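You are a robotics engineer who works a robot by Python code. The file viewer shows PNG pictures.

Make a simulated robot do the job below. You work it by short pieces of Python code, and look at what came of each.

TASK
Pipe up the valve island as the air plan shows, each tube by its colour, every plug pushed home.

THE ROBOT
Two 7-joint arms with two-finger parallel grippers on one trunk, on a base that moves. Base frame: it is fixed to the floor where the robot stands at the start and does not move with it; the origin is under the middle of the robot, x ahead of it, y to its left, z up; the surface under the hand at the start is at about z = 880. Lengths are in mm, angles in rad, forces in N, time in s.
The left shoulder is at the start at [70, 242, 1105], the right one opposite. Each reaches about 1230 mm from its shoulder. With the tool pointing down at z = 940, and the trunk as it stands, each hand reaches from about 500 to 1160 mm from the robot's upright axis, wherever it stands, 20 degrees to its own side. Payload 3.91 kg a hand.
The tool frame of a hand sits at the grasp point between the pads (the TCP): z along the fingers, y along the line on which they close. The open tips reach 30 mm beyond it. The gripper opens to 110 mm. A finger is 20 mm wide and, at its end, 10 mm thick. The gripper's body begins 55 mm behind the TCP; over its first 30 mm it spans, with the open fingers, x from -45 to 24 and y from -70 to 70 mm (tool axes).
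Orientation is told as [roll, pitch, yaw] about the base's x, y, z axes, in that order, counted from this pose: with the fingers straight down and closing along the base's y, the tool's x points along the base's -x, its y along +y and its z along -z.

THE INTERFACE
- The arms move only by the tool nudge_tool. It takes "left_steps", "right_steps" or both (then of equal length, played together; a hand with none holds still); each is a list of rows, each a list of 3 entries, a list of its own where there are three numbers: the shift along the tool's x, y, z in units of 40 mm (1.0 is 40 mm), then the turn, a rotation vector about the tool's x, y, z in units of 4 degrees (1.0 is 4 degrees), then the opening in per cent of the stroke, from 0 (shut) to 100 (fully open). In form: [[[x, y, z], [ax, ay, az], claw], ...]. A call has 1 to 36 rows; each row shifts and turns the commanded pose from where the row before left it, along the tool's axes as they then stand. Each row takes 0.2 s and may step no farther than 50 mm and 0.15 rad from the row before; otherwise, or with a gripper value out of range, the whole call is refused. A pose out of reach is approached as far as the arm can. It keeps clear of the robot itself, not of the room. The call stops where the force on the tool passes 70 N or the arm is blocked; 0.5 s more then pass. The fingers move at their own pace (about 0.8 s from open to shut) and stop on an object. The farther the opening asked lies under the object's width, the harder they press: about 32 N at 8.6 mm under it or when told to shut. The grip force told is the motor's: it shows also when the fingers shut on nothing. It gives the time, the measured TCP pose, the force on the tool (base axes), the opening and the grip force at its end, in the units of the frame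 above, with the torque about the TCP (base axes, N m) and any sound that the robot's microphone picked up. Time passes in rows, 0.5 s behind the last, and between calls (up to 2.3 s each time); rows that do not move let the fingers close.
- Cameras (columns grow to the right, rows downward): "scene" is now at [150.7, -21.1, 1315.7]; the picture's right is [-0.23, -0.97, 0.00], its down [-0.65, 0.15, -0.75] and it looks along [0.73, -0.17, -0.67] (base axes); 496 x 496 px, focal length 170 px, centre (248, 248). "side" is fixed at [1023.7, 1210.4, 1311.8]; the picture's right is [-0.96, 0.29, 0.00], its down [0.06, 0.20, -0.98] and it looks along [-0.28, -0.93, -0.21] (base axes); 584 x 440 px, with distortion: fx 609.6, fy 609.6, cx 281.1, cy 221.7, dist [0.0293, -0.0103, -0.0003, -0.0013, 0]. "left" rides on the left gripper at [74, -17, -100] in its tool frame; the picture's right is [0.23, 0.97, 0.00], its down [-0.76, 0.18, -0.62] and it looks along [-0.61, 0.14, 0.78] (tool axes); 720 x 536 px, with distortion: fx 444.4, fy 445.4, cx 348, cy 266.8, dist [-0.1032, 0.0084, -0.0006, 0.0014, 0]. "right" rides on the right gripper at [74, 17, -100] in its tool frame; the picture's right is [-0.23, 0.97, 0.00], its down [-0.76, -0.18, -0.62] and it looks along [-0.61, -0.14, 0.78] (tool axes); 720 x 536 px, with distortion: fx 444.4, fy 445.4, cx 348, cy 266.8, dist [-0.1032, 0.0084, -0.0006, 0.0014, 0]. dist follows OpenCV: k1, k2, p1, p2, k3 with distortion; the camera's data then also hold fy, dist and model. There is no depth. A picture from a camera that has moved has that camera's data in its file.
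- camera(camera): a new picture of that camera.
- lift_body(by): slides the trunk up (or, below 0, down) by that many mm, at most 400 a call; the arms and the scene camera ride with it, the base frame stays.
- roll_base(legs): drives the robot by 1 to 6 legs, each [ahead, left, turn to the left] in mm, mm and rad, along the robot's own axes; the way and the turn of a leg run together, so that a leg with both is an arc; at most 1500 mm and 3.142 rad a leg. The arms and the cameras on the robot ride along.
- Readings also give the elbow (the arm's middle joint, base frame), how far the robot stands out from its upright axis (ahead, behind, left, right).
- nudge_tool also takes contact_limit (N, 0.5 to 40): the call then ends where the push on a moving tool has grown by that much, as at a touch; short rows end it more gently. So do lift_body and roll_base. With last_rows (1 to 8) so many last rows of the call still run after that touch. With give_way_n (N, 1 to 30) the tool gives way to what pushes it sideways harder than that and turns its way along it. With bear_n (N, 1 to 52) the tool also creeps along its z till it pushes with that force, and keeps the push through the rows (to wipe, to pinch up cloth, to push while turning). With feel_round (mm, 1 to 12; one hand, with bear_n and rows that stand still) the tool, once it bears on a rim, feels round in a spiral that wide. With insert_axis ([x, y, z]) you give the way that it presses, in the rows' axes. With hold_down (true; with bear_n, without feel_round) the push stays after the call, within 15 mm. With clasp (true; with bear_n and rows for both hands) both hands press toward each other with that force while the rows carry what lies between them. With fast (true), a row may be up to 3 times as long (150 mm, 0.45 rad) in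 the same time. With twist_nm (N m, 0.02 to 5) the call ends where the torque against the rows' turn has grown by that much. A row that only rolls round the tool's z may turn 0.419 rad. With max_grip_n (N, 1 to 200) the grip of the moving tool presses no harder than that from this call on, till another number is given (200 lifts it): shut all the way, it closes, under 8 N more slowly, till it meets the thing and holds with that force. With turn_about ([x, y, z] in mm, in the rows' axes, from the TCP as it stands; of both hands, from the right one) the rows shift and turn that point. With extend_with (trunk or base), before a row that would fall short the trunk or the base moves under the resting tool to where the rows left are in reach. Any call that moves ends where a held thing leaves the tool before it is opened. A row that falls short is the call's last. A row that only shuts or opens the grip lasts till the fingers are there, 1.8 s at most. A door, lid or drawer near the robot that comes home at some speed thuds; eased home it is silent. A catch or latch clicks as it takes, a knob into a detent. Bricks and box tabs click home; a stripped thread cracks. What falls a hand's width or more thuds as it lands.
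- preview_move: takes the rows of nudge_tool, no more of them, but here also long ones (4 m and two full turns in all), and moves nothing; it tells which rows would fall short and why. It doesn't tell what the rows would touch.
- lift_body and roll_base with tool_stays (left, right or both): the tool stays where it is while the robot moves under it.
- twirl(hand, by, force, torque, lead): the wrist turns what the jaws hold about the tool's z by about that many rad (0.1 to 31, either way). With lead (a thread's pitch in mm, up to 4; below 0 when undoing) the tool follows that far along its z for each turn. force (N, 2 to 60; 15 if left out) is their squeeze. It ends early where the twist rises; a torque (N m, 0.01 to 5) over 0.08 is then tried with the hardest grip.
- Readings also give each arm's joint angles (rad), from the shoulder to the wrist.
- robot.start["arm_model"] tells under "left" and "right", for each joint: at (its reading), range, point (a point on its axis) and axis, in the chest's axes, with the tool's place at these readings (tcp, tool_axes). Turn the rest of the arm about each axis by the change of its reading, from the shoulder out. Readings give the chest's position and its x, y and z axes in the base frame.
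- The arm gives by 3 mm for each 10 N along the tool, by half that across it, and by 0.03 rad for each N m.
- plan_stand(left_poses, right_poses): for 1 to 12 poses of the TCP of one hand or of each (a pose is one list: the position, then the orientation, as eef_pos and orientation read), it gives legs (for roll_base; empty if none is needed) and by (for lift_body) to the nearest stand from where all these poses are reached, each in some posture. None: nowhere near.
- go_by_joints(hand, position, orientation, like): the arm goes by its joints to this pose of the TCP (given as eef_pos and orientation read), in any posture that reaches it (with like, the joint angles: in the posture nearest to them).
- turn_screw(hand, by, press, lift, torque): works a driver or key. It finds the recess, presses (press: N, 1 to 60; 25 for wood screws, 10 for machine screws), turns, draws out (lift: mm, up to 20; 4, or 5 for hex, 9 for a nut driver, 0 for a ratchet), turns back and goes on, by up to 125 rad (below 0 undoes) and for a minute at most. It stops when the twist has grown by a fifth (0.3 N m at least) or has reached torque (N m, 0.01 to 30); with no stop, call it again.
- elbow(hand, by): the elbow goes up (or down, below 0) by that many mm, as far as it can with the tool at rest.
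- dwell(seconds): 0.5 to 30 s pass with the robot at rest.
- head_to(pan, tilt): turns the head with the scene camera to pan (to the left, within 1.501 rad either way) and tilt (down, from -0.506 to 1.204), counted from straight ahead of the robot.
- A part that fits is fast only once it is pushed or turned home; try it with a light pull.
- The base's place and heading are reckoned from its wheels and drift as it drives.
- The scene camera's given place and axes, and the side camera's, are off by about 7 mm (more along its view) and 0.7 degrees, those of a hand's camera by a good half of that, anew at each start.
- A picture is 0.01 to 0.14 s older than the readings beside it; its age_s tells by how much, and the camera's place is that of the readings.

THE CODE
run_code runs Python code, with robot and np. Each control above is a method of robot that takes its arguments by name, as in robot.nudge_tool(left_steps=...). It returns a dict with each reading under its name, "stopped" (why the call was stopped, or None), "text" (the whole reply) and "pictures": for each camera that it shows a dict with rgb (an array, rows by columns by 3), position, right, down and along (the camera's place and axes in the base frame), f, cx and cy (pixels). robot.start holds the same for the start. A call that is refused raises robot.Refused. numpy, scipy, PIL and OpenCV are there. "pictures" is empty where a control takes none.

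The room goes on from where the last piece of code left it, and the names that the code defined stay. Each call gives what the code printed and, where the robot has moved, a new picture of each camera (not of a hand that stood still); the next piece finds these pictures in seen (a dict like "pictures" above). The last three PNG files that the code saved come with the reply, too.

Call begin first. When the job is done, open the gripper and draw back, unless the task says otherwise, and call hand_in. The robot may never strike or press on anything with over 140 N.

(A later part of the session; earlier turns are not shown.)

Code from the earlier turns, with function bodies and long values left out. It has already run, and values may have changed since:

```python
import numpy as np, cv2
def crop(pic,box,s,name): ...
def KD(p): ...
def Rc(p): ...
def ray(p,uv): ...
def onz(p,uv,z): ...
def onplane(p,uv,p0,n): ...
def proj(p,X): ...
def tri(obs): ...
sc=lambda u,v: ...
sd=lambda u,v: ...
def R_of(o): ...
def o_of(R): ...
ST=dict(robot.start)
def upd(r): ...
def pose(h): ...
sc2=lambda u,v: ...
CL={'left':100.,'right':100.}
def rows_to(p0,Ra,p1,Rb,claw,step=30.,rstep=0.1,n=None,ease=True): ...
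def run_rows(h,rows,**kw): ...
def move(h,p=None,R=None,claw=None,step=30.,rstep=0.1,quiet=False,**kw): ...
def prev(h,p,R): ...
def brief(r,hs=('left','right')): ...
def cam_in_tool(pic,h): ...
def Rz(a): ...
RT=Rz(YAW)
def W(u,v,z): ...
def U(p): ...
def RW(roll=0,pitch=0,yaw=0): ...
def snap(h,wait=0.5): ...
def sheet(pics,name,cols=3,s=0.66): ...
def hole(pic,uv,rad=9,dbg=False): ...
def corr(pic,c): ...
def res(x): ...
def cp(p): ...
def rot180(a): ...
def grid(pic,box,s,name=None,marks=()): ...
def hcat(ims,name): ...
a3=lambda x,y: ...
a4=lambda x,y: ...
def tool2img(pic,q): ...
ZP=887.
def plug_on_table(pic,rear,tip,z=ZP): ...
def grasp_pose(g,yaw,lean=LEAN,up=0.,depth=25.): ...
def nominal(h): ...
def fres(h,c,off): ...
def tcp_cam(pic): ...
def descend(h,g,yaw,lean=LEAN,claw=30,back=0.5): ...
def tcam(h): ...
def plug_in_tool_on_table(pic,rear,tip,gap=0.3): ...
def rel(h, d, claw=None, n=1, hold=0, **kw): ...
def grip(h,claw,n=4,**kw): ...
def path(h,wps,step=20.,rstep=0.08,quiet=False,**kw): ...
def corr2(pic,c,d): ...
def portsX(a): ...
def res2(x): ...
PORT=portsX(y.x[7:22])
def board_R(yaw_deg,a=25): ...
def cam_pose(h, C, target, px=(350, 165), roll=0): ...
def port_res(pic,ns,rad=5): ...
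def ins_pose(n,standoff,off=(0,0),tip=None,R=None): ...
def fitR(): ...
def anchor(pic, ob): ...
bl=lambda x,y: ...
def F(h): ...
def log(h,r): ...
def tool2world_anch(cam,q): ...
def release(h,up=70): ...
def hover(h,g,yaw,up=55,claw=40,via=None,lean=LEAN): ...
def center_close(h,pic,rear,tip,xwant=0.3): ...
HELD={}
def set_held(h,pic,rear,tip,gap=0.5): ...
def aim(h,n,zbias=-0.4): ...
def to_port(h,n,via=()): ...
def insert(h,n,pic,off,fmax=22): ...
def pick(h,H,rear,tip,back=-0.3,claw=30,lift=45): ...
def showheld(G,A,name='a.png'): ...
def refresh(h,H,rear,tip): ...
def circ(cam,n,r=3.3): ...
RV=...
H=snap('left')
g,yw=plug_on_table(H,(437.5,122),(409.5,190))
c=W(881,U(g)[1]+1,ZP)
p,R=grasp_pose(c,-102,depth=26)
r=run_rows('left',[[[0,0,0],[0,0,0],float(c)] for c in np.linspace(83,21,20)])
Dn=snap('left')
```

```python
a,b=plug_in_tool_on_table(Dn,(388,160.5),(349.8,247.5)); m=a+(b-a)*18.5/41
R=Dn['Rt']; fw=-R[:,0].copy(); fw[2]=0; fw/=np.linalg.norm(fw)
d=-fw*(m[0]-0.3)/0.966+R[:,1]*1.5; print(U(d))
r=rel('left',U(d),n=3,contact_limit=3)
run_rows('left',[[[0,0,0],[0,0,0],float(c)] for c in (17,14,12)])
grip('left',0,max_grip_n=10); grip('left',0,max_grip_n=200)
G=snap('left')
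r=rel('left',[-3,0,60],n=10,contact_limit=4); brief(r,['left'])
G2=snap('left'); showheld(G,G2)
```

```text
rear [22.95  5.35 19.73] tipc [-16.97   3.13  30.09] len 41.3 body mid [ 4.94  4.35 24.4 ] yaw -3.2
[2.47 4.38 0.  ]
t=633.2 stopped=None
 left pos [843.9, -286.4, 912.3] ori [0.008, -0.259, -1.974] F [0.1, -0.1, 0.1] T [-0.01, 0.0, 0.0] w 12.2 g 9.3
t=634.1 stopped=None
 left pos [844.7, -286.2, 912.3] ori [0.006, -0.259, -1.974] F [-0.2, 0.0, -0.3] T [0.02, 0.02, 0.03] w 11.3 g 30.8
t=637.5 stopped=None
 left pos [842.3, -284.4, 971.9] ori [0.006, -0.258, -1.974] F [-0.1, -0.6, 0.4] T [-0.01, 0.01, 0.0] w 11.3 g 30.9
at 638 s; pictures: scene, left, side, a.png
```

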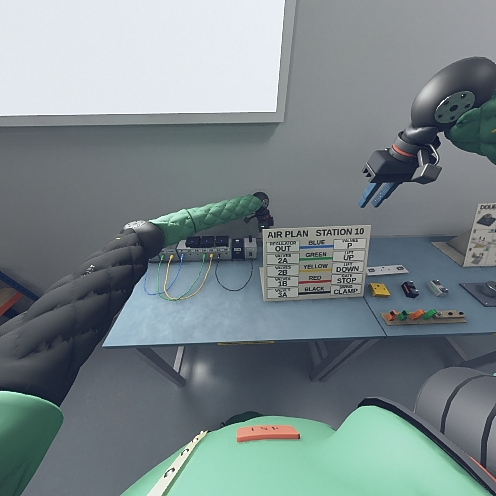

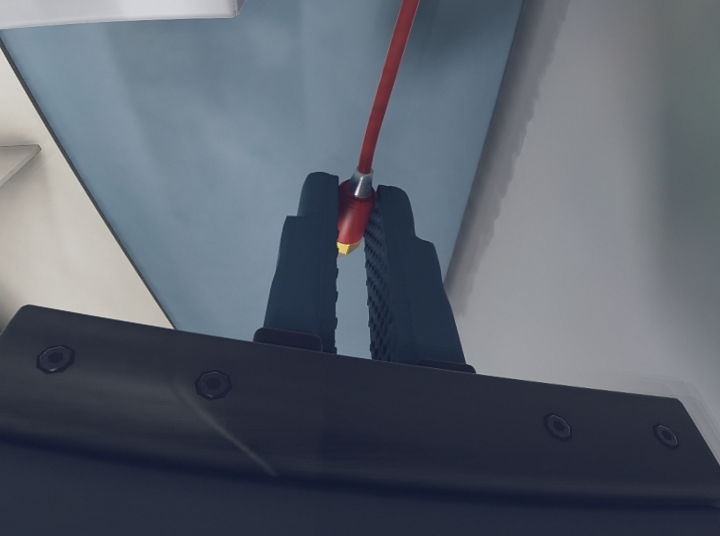

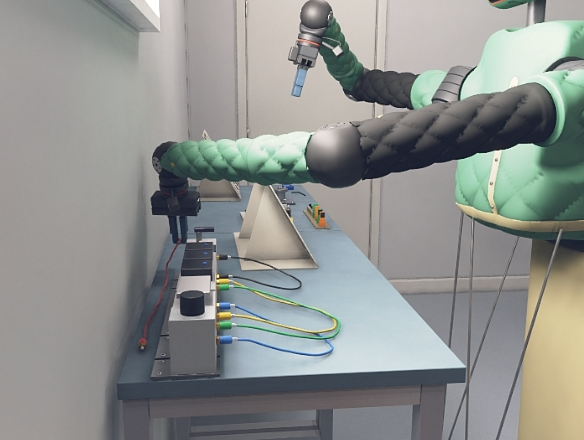

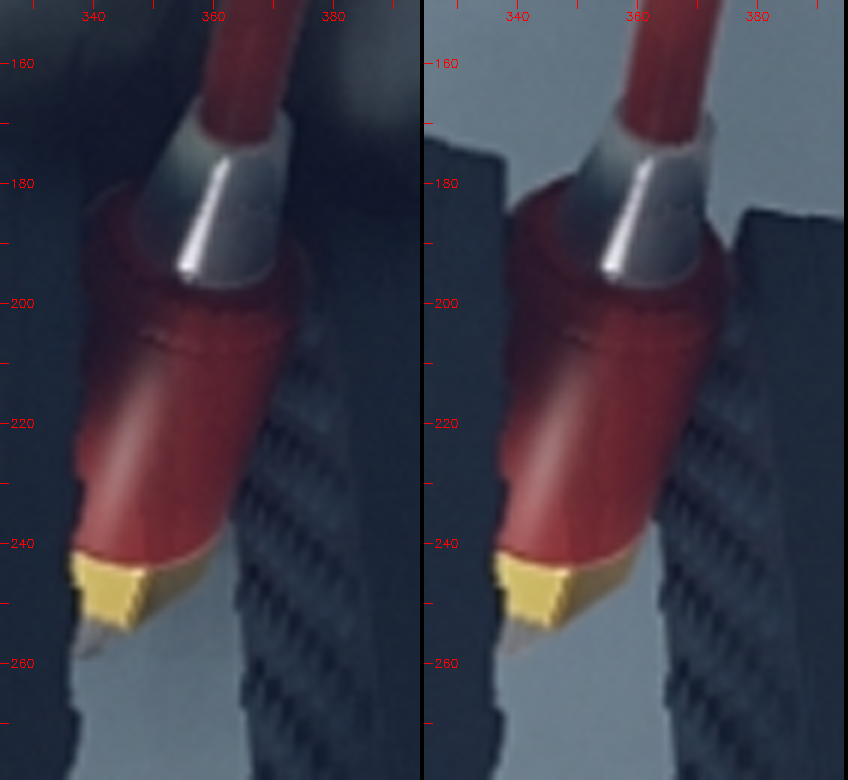

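```python
Sx=seen['scene'];Dx=seen['side']
set_held('left',G,(364.7,170),(337.8,251.5))
hcat([grid(Sx,(230,80,320,150),7),grid(Dx,(90,0,200,70),7)],'a.png')
print(U(onplane(Sx,(284,124),W(962,0,0),RT[:,0])),U(onplane(Sx,(100,124),W(962,0,0),RT[:,0])))
print([ (U(x[0]),x[1]) for x in [tri([(Sx,(283,121)),(Dx,(159,30))]),tri([(Sx,(283,124)),(Dx,(140,30))])]])
```

```text
rear [17.85 -0.31 21.2 ] tipc [-20.54  -0.56  31.33] len 39.7 body mid [ 0.53 -0.42 25.77] yaw -0.4
[ 962.   -167.51 1433.92] [ 962.   531.6 1438.6]
[(array([ 904.36, -150.67, 1448.47]), [0.0, 0.0]), (array([ 948.58, -160.01, 1442.02]), [6.7, 6.7])]
at 638 s; pictures: a.png
```

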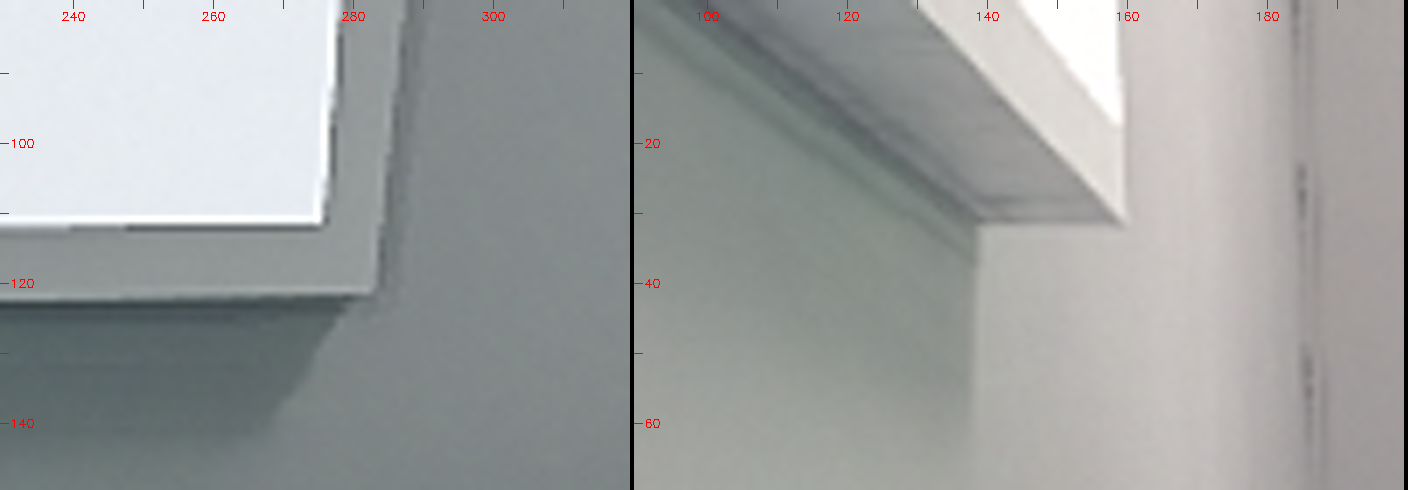

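```python
Ry=RW(0,-15,-92)
wp=[(W(875,-150,1090),RW(0,-15,-98)),(W(858,-185,1160),Ry)]
for p_,R_ in wp+[(W(815,-200,1270),Ry),(W(805,-200,1380),Ry)]: prev('left',p_,R_)
r=path('left',wp,step=5,contact_limit=4)
```

```text
every row is in reach
every row is in reach
every row is in reach
every row is in reach
t=647.6 stopped=None
 left pos [807.8, -345.2, 1158.8] ori [-0.001, -0.264, -1.799] F [-0.5, 0.3, -0.9] T [0.01, -0.04, 0.01] w 11.3 g 31.0
 table frame [ 858.83 -184.72 1158.8 ] elbow [ 563.19  278.07 1305.  ] [1.564, -0.073, -1.463, 1.159, 1.66, -1.44, -0.574]
at 648 s; pictures: scene, left, side
```

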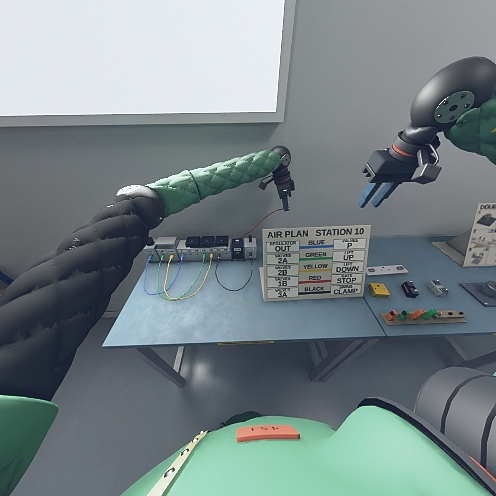

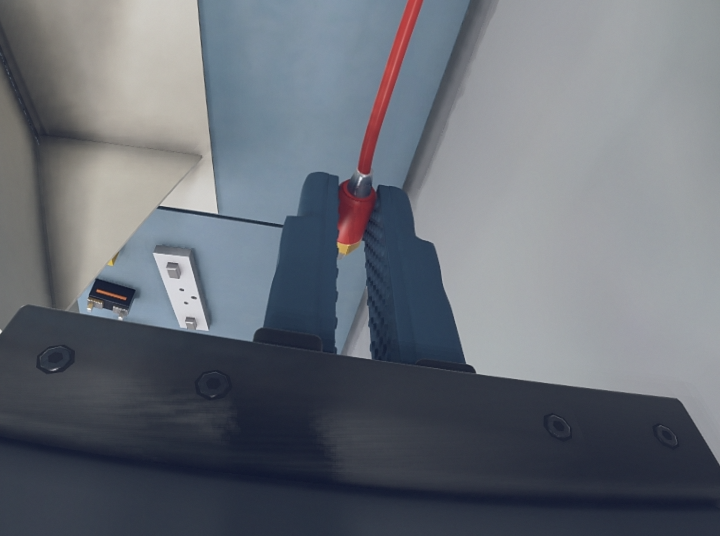

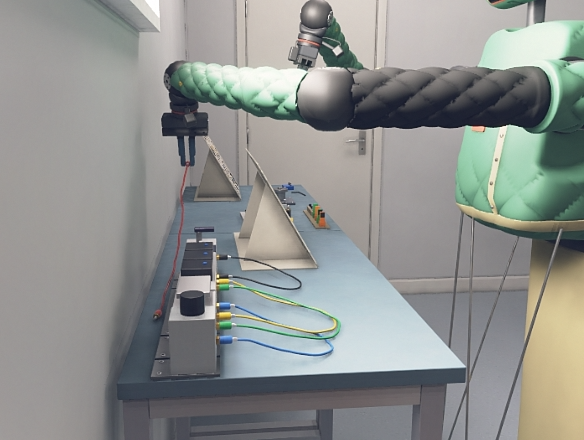

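```python
r=path('left',[(W(825,-205,1250),Ry),(W(818,-205,1375),Ry)],step=5,contact_limit=4)
Sx=snap('scene',0.5);Dx=snap('side',0)
hcat([grid(Sx,(200,170,310,280),5),grid(Dx,(130,170,270,320),4)],'a.png')
```

```text
t=657.6 stopped=None
 left pos [762.2, -358.3, 1373.9] ori [-0.001, -0.264, -1.799] F [-0.1, 0.6, -0.2] T [-0.01, 0.0, 0.02] w 11.3 g 31.4
 table frame [ 816.56 -206.28 1373.9 ] elbow [ 551.51  257.97 1419.8 ] [1.78, -0.112, -1.323, 1.131, 1.794, -1.621, -0.496]
at 659 s; pictures: scene, left, side, a.png
```

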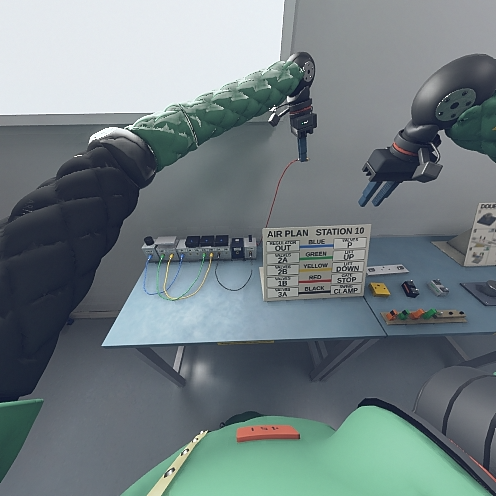

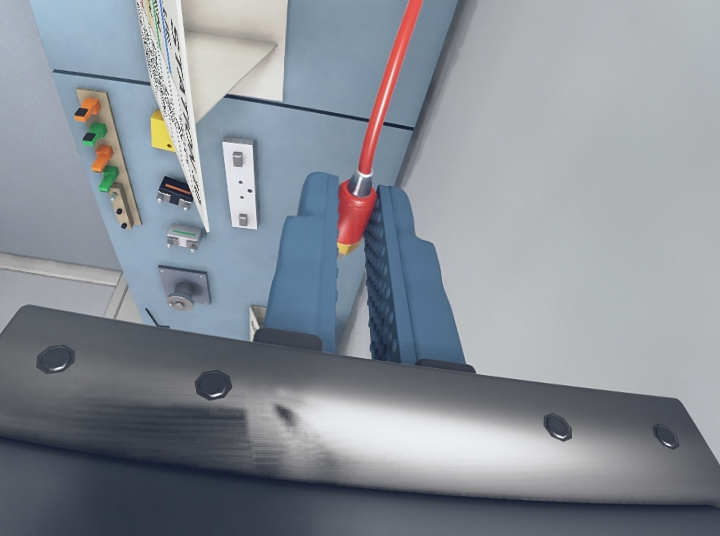

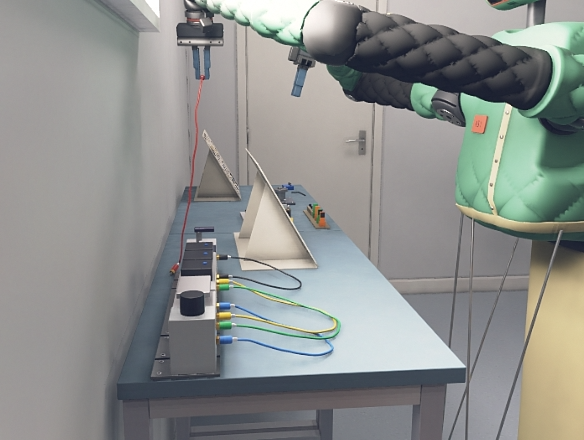

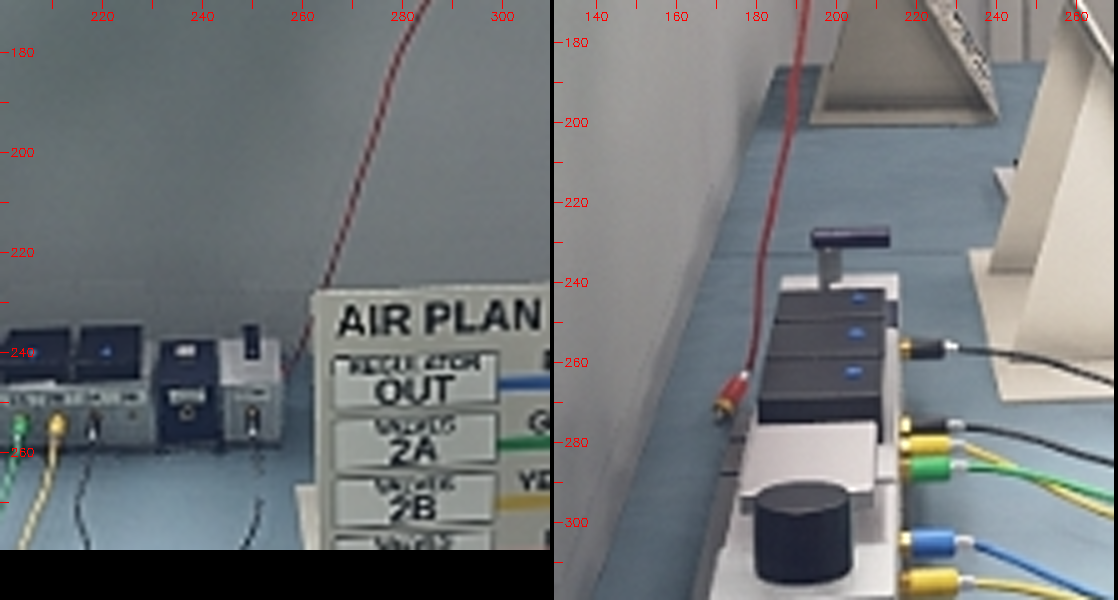

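```python
r=upd(robot.lift_body(by=60,contact_limit=4)); brief(r,['left'])
upd(robot.dwell(seconds=1))
r=upd(robot.lift_body(by=90,contact_limit=4)); brief(r,['left'])
upd(robot.dwell(seconds=2)); print(U(pose('left')[0]),ST['trunk travel left (down, up)'])
```

```text
t=664.1 stopped=None
 left pos [762.7, -359.3, 1433.3] ori [-0.003, -0.264, -1.799] F [0.2, 0.3, -0.2] T [-0.03, 0.0, -0.01] w 11.3 g 30.6
t=671.5 stopped=None
 left pos [762.8, -358.7, 1524.0] ori [-0.001, -0.264, -1.799] F [-1.5, 0.2, -0.9] T [-0.01, 0.03, 0.0] w 11.3 g 30.7
[ 815.66 -206.87 1523.1 ] [-898.0, 42.0]
at 674 s; pictures: scene, right, left, side
```

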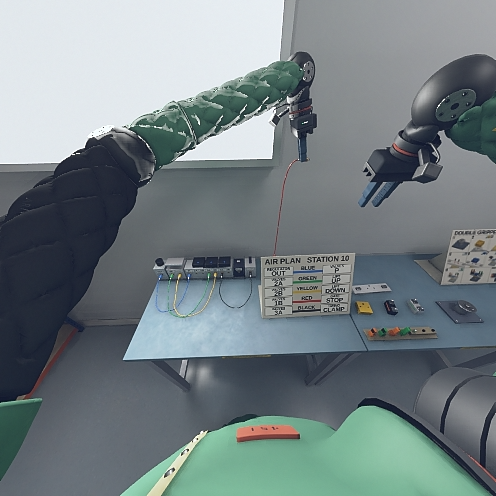

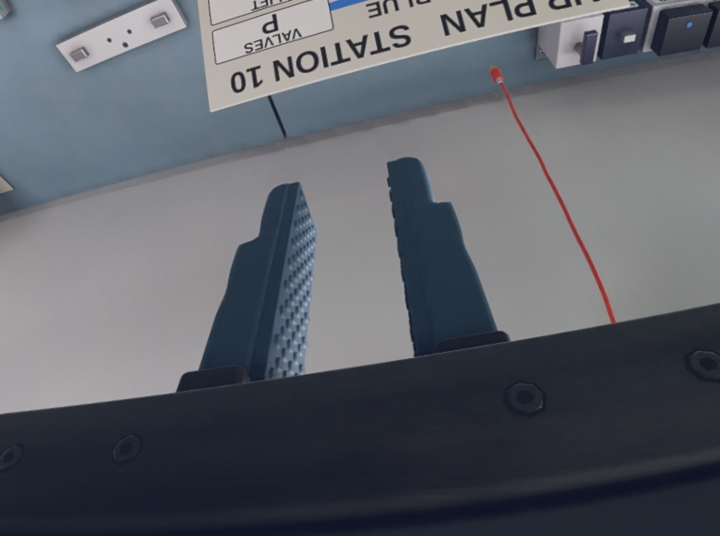

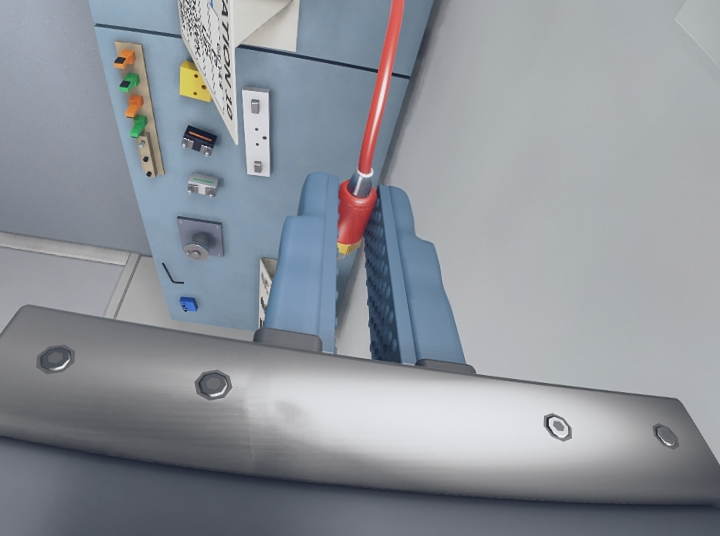

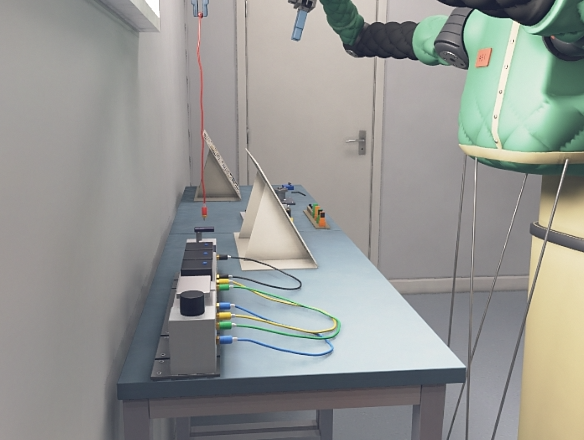

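```python
X,e=tri([(seen['side'],(204,219)),(seen['right'],(495,68))]); print('tail tip',U(X),e)
wp=[(W(765,-195,1545),Ry),(W(755,-20,1545),Ry),(W(550,0,1520),RW(0,-15,-45))]
for p_,R_ in wp: prev('left',p_,R_)
r=path('left',wp,step=10)
upd(robot.dwell(seconds=2))
```

```text
tail tip [ 814.98 -150.51  991.38] [3.8, 3.8]
every row is in reach
every row is in reach
every row is in reach
t=683.5 stopped=None
 left pos [539.7, -105.0, 1523.1] ori [0.008, -0.259, -0.979] F [-0.4, -0.1, -0.6] T [-0.02, -0.02, -0.01] w 11.3 g 30.8
 table frame [ 549.82   -0.09 1523.1 ] elbow [ 458.01  524.63 1619.5 ] [1.881, 0.419, -1.33, 2.094, 1.813, -1.548, 0.754]
at 686 s; pictures: scene, left, side
```

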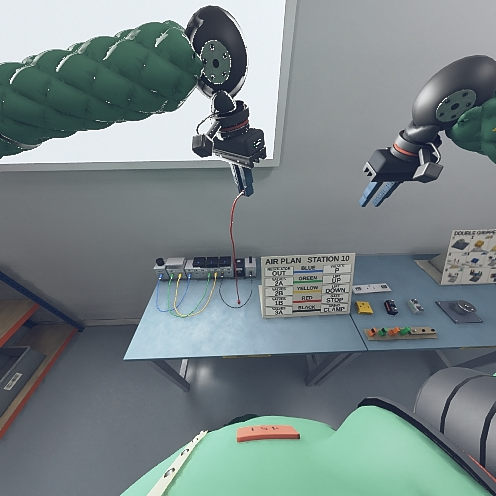

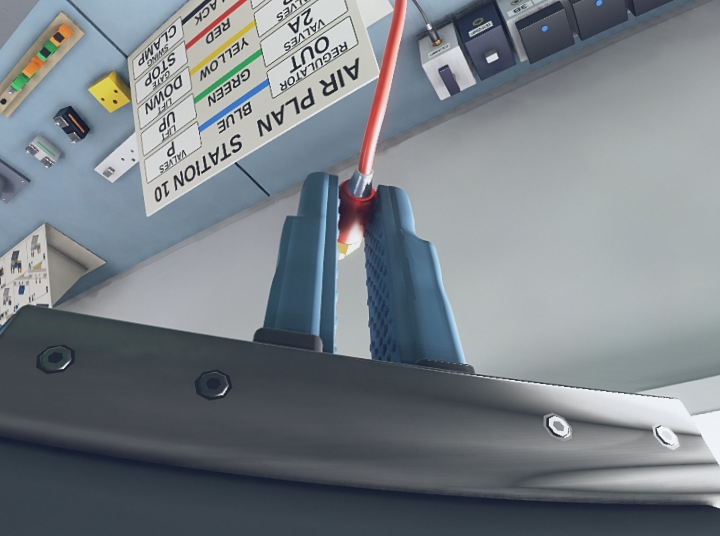

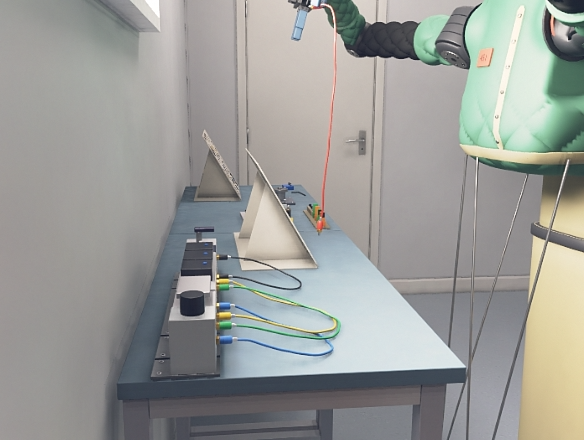

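```python
move('left',W(545,-20,1523),step=8,quiet=True)
upd(robot.dwell(seconds=8))
r=upd(robot.lift_body(by=-95)); brief(r,['left'])
upd(robot.dwell(seconds=2))
r=path('left',[(W(547,5,1405),None),(W(555,80,1350),None),(W(590,170,1250),RW(0,-15,-25))],step=10)
A,off=to_port('left','1B',via=[(W(670,235,1080),RW(0,-15,-5)),(W(715,241,1010),RW(0,-15,0))])
hcat([grid(G,(325,150,395,290),6),grid(A,(325,150,395,290),6,marks=circ(A['cam'],'1B'))],'a.png')
```

```text
t=699.6 stopped=None
 left pos [530.1, -122.3, 1427.6] ori [0.007, -0.257, -0.979] F [0.6, 0.4, -0.3] T [0.03, -0.05, -0.02] w 11.3 g 30.2
t=707.8 stopped=None
 left pos [611.5, 53.4, 1247.2] ori [0.004, -0.265, -0.627] F [-0.1, 0.8, -0.2] T [-0.02, -0.03, -0.01] w 11.3 g 31.0
 table frame [ 590.08  169.1  1247.2 ] elbow [ 370.64  662.8  1405.7 ] [1.684, 0.742, -1.511, 2.241, 1.508, -1.456, 0.885]
t=712.6 stopped=None
 left pos [752.5, 96.8, 965.8] ori [0.0, -0.261, -0.19] F [0.1, -0.2, 0.6] T [0.0, 0.0, 0.04] w 11.3 g 30.8
 table frame [720.2  238.61 965.8 ] elbow [ 384.71  642.31 1261.1 ] [1.368, 0.688, -1.709, 1.888, 1.089, -1.241, 1.11]
anchors [] tip end rel 1B [-8.73  1.   -0.71] raw [-8.73  1.   -0.31] ori [ -0.   -14.95   0.11]
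at 715 s; pictures: scene, right, left, side, a.png
```

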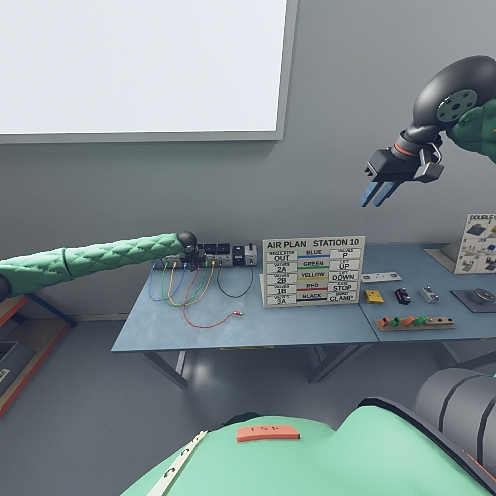

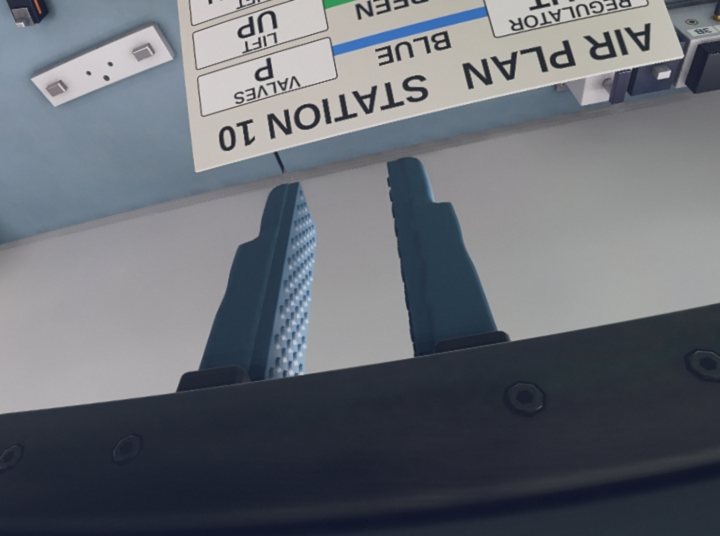

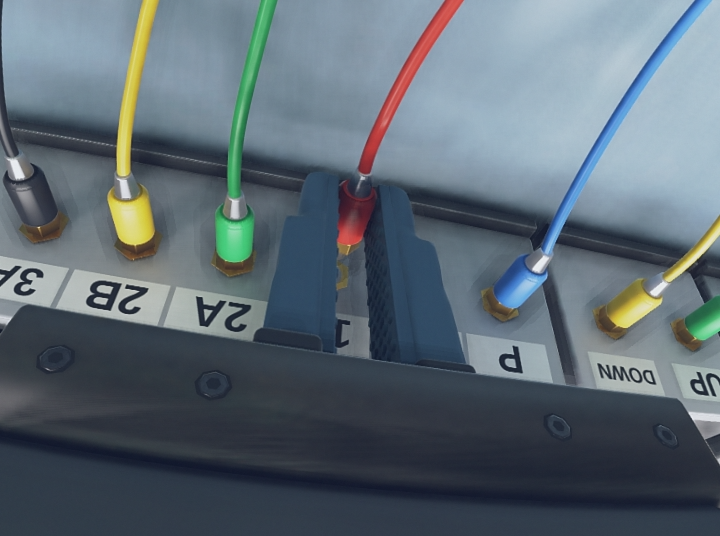

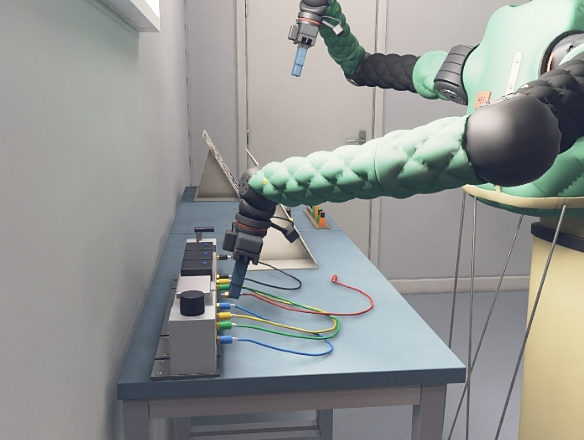

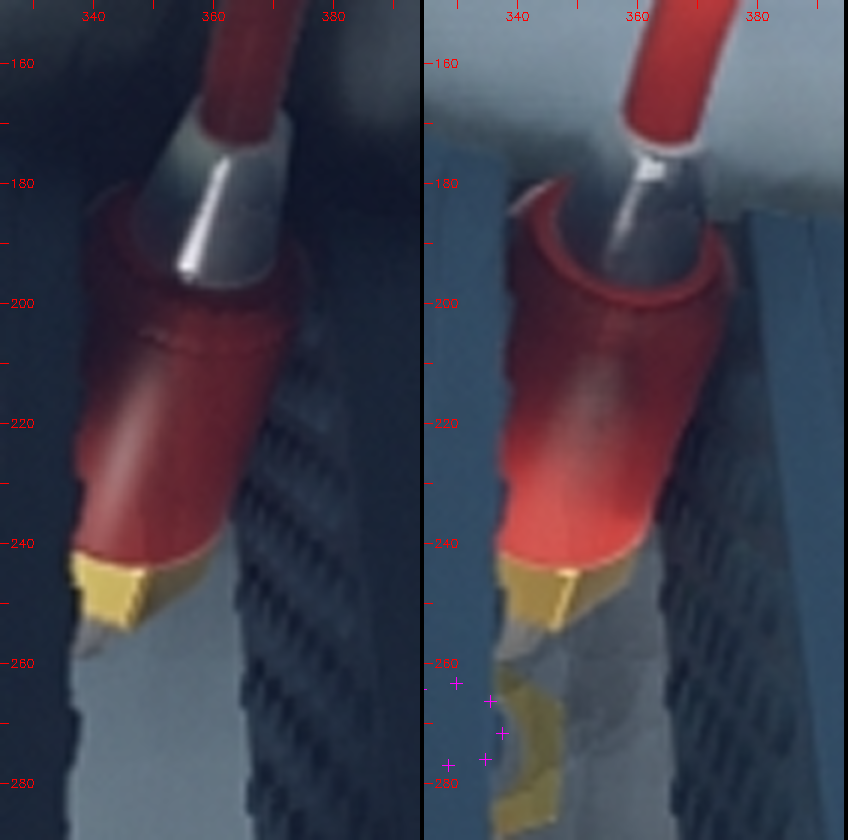

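```python
print(proj(A['cam'],PORT['1B']))
cam=anchor(A,[('1B',(327.7,272.8))])
off=U(tool2world_anch(cam,HELD['left']['end']))-U(PORT['1B']); off[2]-=0.4; print(off)
ok=insert('left','1B',A,off)
if ok:
    release('left'); Z=snap('left')
    Sx=snap('scene',0); X=onz(Sx,(238,314),880); X[2]=ZP; print(U(X))
    H=hover('left',X,-85,up=60,via=[(W(620,170,1060),RW(0,-15,-45))])
    hcat([grid(Z,(280,60,440,220),4),grid(H,(270,60,430,220),4)],'a.png')
```

```text
[329.19 270.22]
[-9.38  1.38 -1.53]
d-2.5 F(-1,0,1) | d-0.9 F(-2,1,2) | d-0.4 F(-4,1,1) | d1.4 F(-6,1,2) | d1.7 F(-8,0,4) | d5.1 F(-9,2,3) | d5.9 F(-9,0,2) snap | d6.2 F(-13,2,3) | d6.4 F(-20,1,3) | d6.9 F(-26,1,3)
pull, re-seat: d6.7 F(-19,1,5) | d6.5 F(-9,-0,2) | d6.5 F(-5,-1,2) | d6.4 F(-2,-1,1) | d7.1 F(2,-1,1) | d6.9 F(6,-1,1) | d7.1 F(-3,-1,1) | d7.4 F(-10,-1,2) | d7.5 F(-17,-1,3) | d7.4 F(-9,-1,2)
OK [764.84 241.17 954.6 ] 11.3
t=737.2 stopped=None
 left pos [796.3, 91.0, 954.8] ori [0.0, -0.253, -0.191] F [-0.1, 0.1, 0.0] T [-0.02, -0.01, -0.01] w 25.5 g 0.1
[500.51  35.18 887.  ]
t=744.2 stopped=None
 left pos [501.1, -42.5, 969.2] ori [0.006, -0.259, -1.672] F [-0.1, 0.1, 0.2] T [0.04, 0.0, 0.01] w 43.4 g 0.1
 table frame [500.   53.9 969.2] elbow [ 432.29  590.94 1257.4 ] [1.384, 0.557, -1.833, 2.229, 1.194, -1.131, 0.061]
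at 745 s; pictures: scene, left, side, a.png
```

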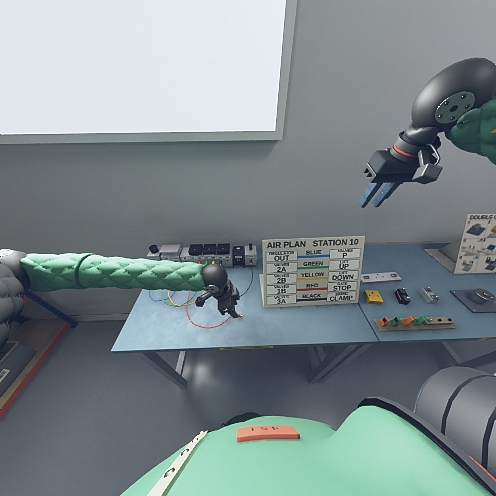

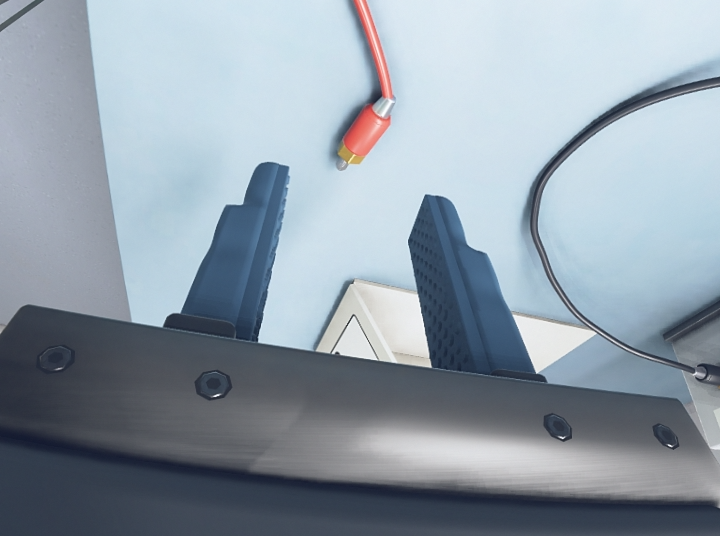

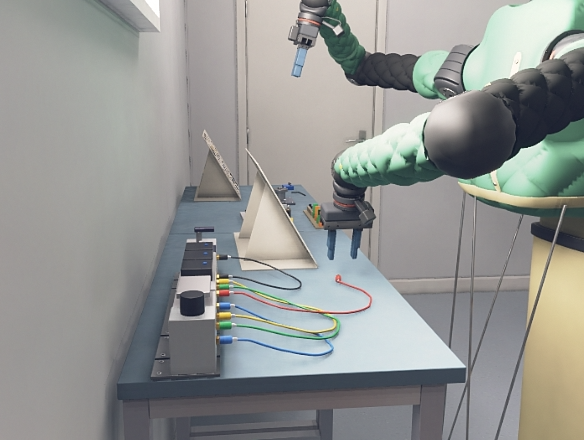

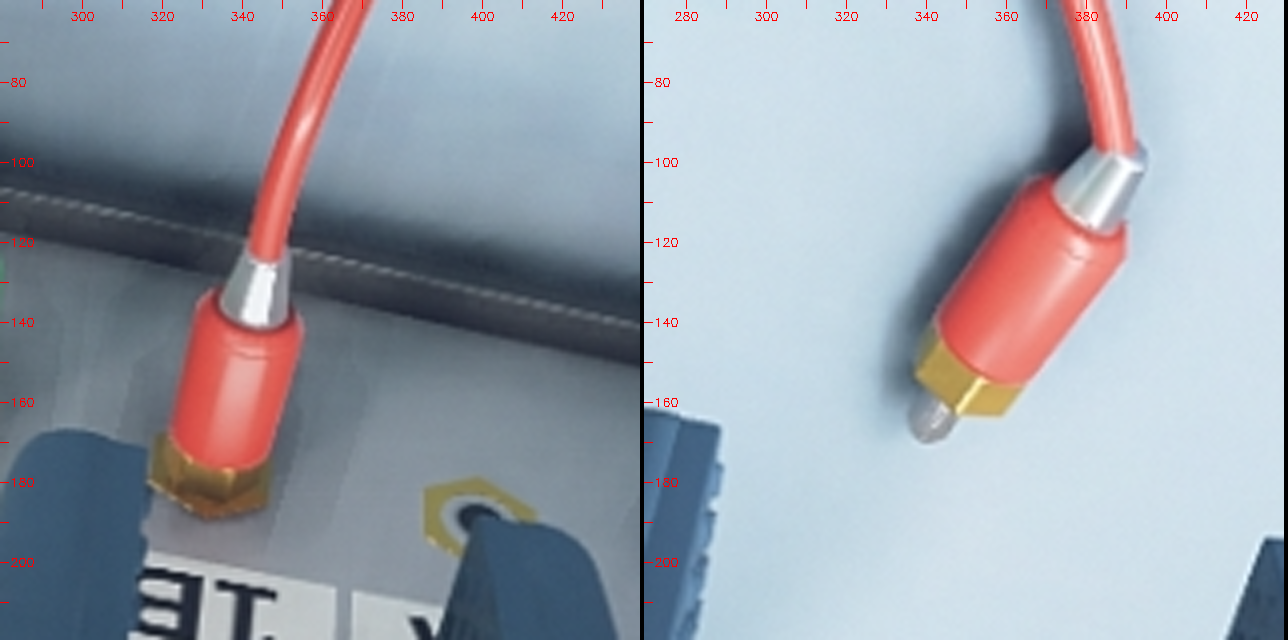

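```python
G=pick('left',*refresh('left',H,(389.5,97.5),(341,164)),back=0.6)
if G is not None:
    A,off=to_port('left','STOP',via=[(W(540,55,1010),RW(0,-15,-70)),(W(660,50,1020),RW(0,-15,-10))])
    hcat([grid(G,(325,150,395,290),6),grid(A,(325,150,395,290),6,marks=circ(A['cam'],'STOP'))],'a.png')
```

```text
moved px [[ 0.01  0.75]
 [-0.19  0.84]] [1 1]
plug body [507.04  39.69 887.  ] yaw -102.0 len 40.4
t=750.6 stopped=stopped in row 16 (left hand): the force on the tool changed by as much as was asked; the commanded pose now lies on the row's line, as far along as the tool got
 left pos [508.5, -51.1, 912.4] ori [0.002, -0.262, -1.98] F [0.8, 0.0, 0.4] T [0.01, 0.02, -0.01] w 32.9 g 0.5
want [508.57  46.86 912.11] at [508.91  46.87 912.4 ]
t=753.3 stopped=None
 left pos [508.4, -50.5, 912.7] ori [-0.002, -0.258, -1.979] F [-0.3, 0.6, 0.1] T [-0.02, 0.0, -0.03] w 12.2 g 9.7
t=754.2 stopped=None
 left pos [508.9, -50.1, 912.5] ori [-0.003, -0.258, -1.979] F [1.1, -0.3, 0.5] T [-0.03, 0.0, -0.02] w 11.5 g 29.8
t=761.5 stopped=None
 left pos [717.3, -99.9, 966.2] ori [-0.003, -0.268, -0.195] F [-0.1, -0.1, 0.0] T [0.02, 0.05, -0.02] w 11.5 g 29.5
 table frame [723.18  38.8  966.2 ] elbow [ 483.26  503.77 1227.2 ] [1.325, 0.368, -1.669, 1.805, 1.033, -1.367, 1.316]
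anchors [] tip end rel STOP [-11.3    0.96  -1.51] raw [-11.3    0.96  -1.11] ori [ -0.   -14.84   0.34]
at 764 s; pictures: scene, left, side, a.png
```

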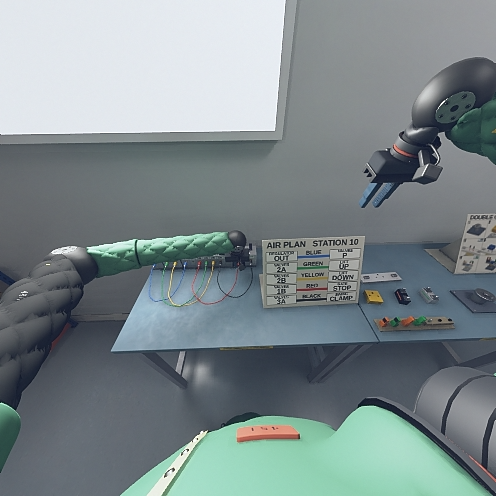

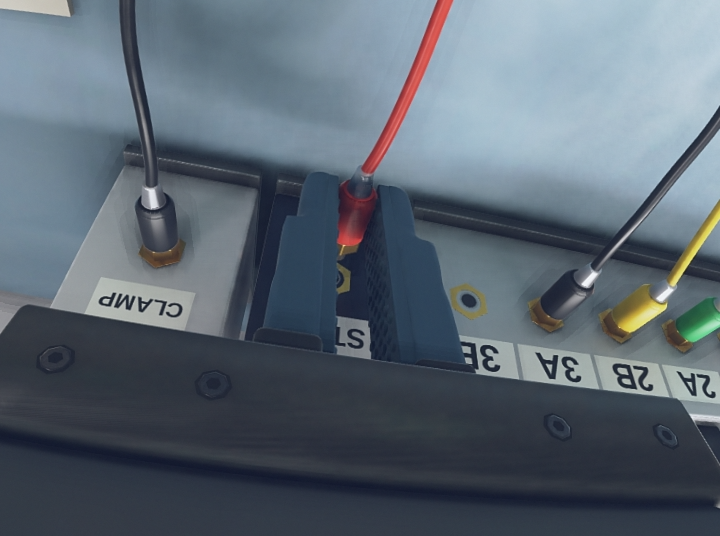

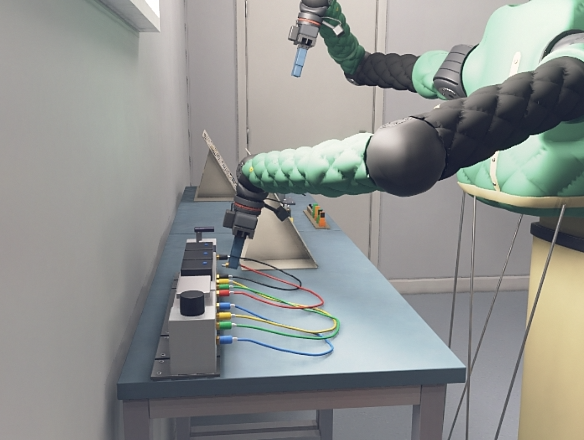

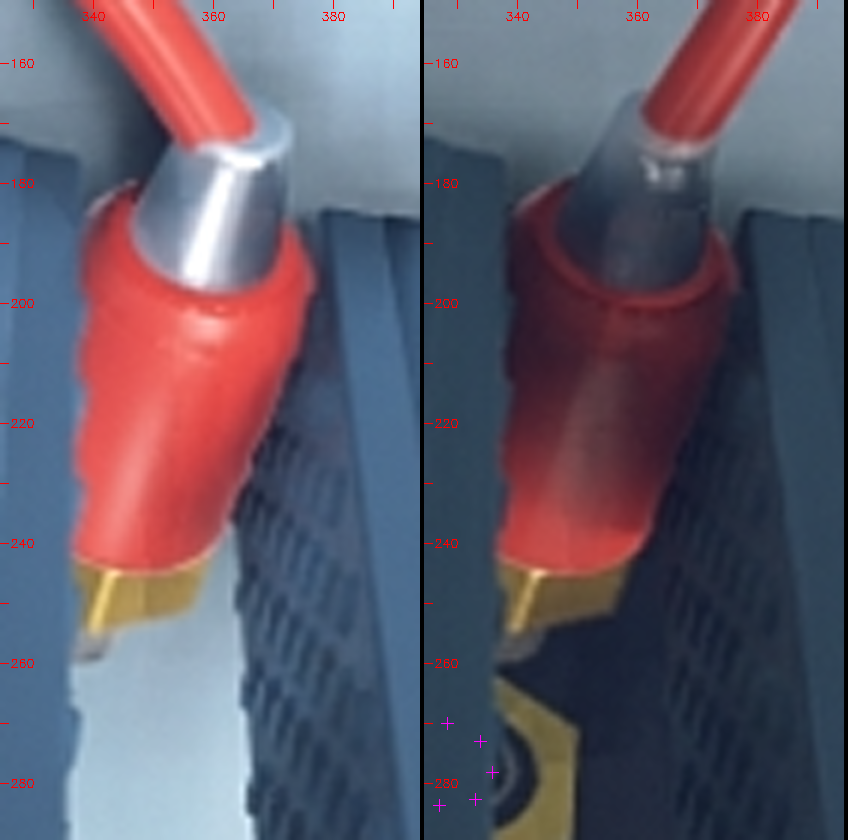

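```python
set_held('left',G,(365,170.5),(337.8,252.3))
q=hole(A,(468,299),5); print(q,proj(A['cam'],PORT['3B']),proj(A['cam'],PORT['STOP']))
cam=anchor(A,[('3B',q),('STOP',(330,277.5))])
off=U(tool2world_anch(cam,HELD['left']['end']))-U(PORT['STOP']); off[2]-=0.4; print(off)
ok=insert('left','STOP',A,off)
if ok:
    release('left'); Z=snap('left')
    grid(Z,(280,60,440,220),4,'a.png')
    CL['left']=100
    path('left',[(W(690,150,1130),RW(0,-10,-10)),(W(600,200,1230),RW(0,5,-13))],step=22)
    TV=snap('left')
```

```text
rear [17.69 -0.18 21.25] tipc [-20.99  -0.46  31.46] len 40.0 body mid [ 0.24 -0.31 25.85] yaw -0.4
[468.38 300.23] [465.19 300.26] [327.72 276.85]
[-10.99   0.11  -1.94]
d-2.0 F(0,-0,-0) | d0.8 F(-0,0,-0) | d1.6 F(-2,-1,-2) | d2.7 F(-4,-1,-1) | d3.9 F(-6,0,-1) | d5.3 F(-8,1,-1) | d6.8 F(-11,2,-1) | d9.4 F(-8,1,-1) snap | d9.9 F(-14,1,-1) | d10.0 F(-22,2,-1) | d9.8 F(-27,3,0)
pull, re-seat: d9.7 F(-20,2,0) | d9.5 F(-10,1,-1) | d9.4 F(-5,0,-1) | d9.4 F(-2,2,-1) | d10.5 F(4,2,-2) | d10.7 F(-3,2,-1) | d10.8 F(-11,3,0) | d11.0 F(-21,3,0) | d10.7 F(-7,3,-0)
OK [766.68  38.29 952.9 ] 11.5
t=784.2 stopped=None
 left pos [758.8, -107.6, 954.5] ori [0.004, -0.25, -0.186] F [-0.2, 0.0, 0.5] T [-0.01, -0.01, 0.0] w 25.4 g 0.0
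t=791.3 stopped=None
 left pos [626.1, 81.0, 1229.6] ori [0.001, 0.088, -0.419] F [-0.5, 0.5, -1.0] T [0.01, 0.01, 0.01] w 109.6 g 0.0
 table frame [ 599.14  198.98 1229.6 ] elbow [ 392.55  648.11 1370.4 ] [1.59, 0.695, -1.461, 2.087, 1.71, -1.714, 0.984]
at 792 s; pictures: scene, left, side, a.png
```

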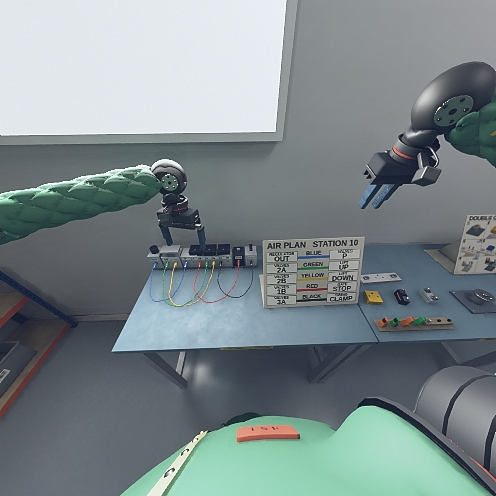

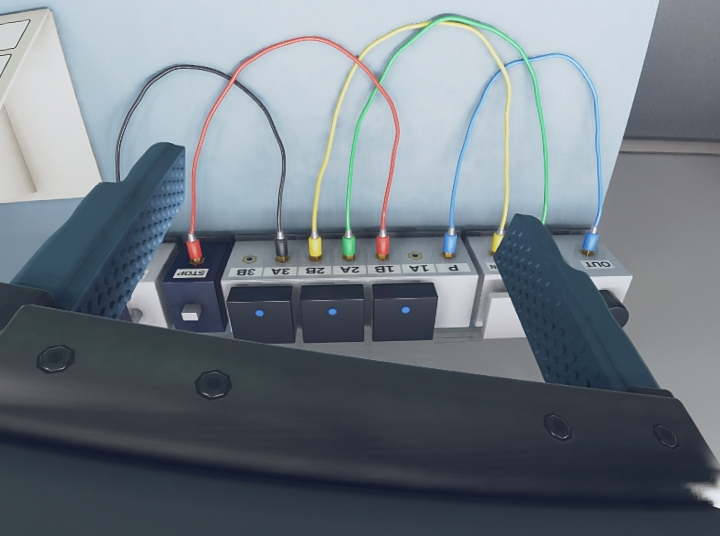

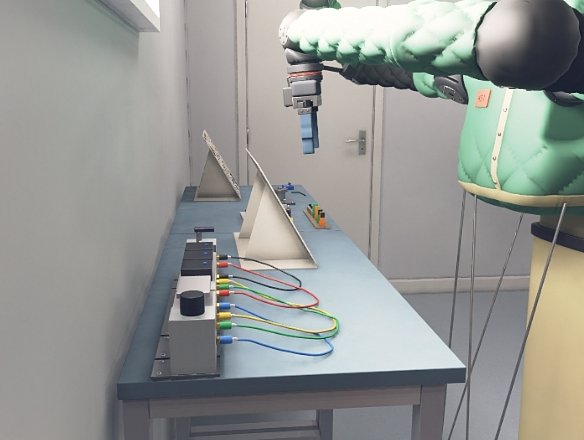

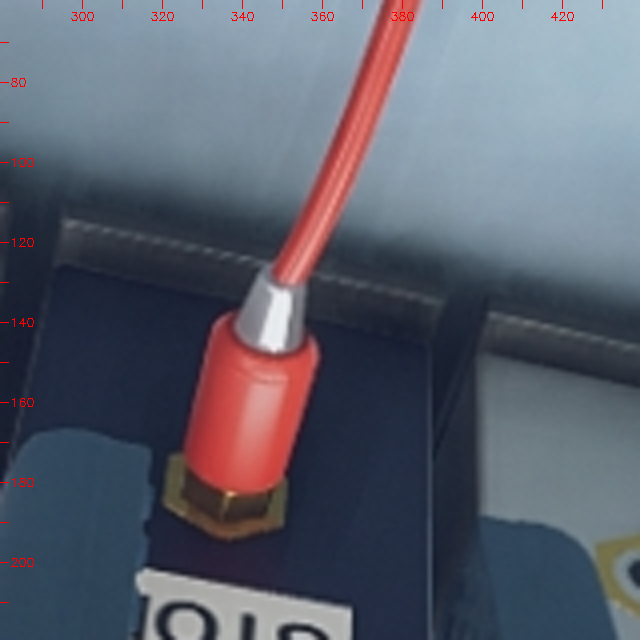

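```python
Rv=RW(0,10,-13); TOP=[]
for vv in (410,230,50):
    C=W(768,vv,1190); p=C-Rv@tcam('left')['position']
    r=move('left',p,Rv,step=20,quiet=True)
    TOP.append(snap('left'))
print(U(pose('left')[0]))
def rect(pic,n,s=8):
    us=np.arange(-50,12,1/s); vs=np.arange(12,-12,-1/s)
    UU,VV=np.meshgrid(us,vs,indexing='ij')
    X=PORT[n]+np.stack([UU,VV,0*UU],-1).reshape(-1,3)@RT.T
    uv=proj(cp(pic),X).reshape(UU.shape+(2,)).astype(np.float32)
    im=cv2.remap(pic['rgb'],uv[...,0],uv[...,1],cv2.INTER_CUBIC)[::-1].copy()
    im=np.clip(im*1.25,0,255).astype(np.uint8)
    cv2.putText(im,n,(3,16),0,0.55,(255,0,255),2)
    return im
sel=[(0,'OUT'),(0,'UP'),(0,'DOWN'),(1,'P'),(1,'1B'),(1,'2A'),(1,'2B'),(2,'3A'),(2,'STOP'),(2,'CLAMP')]
hcat([rect(TOP[i],n,6) for i,n in sel],'a.png')
```

```text
[ 826.82   57.52 1079.6 ]
at 804 s; pictures: scene, left, side, a.png
```

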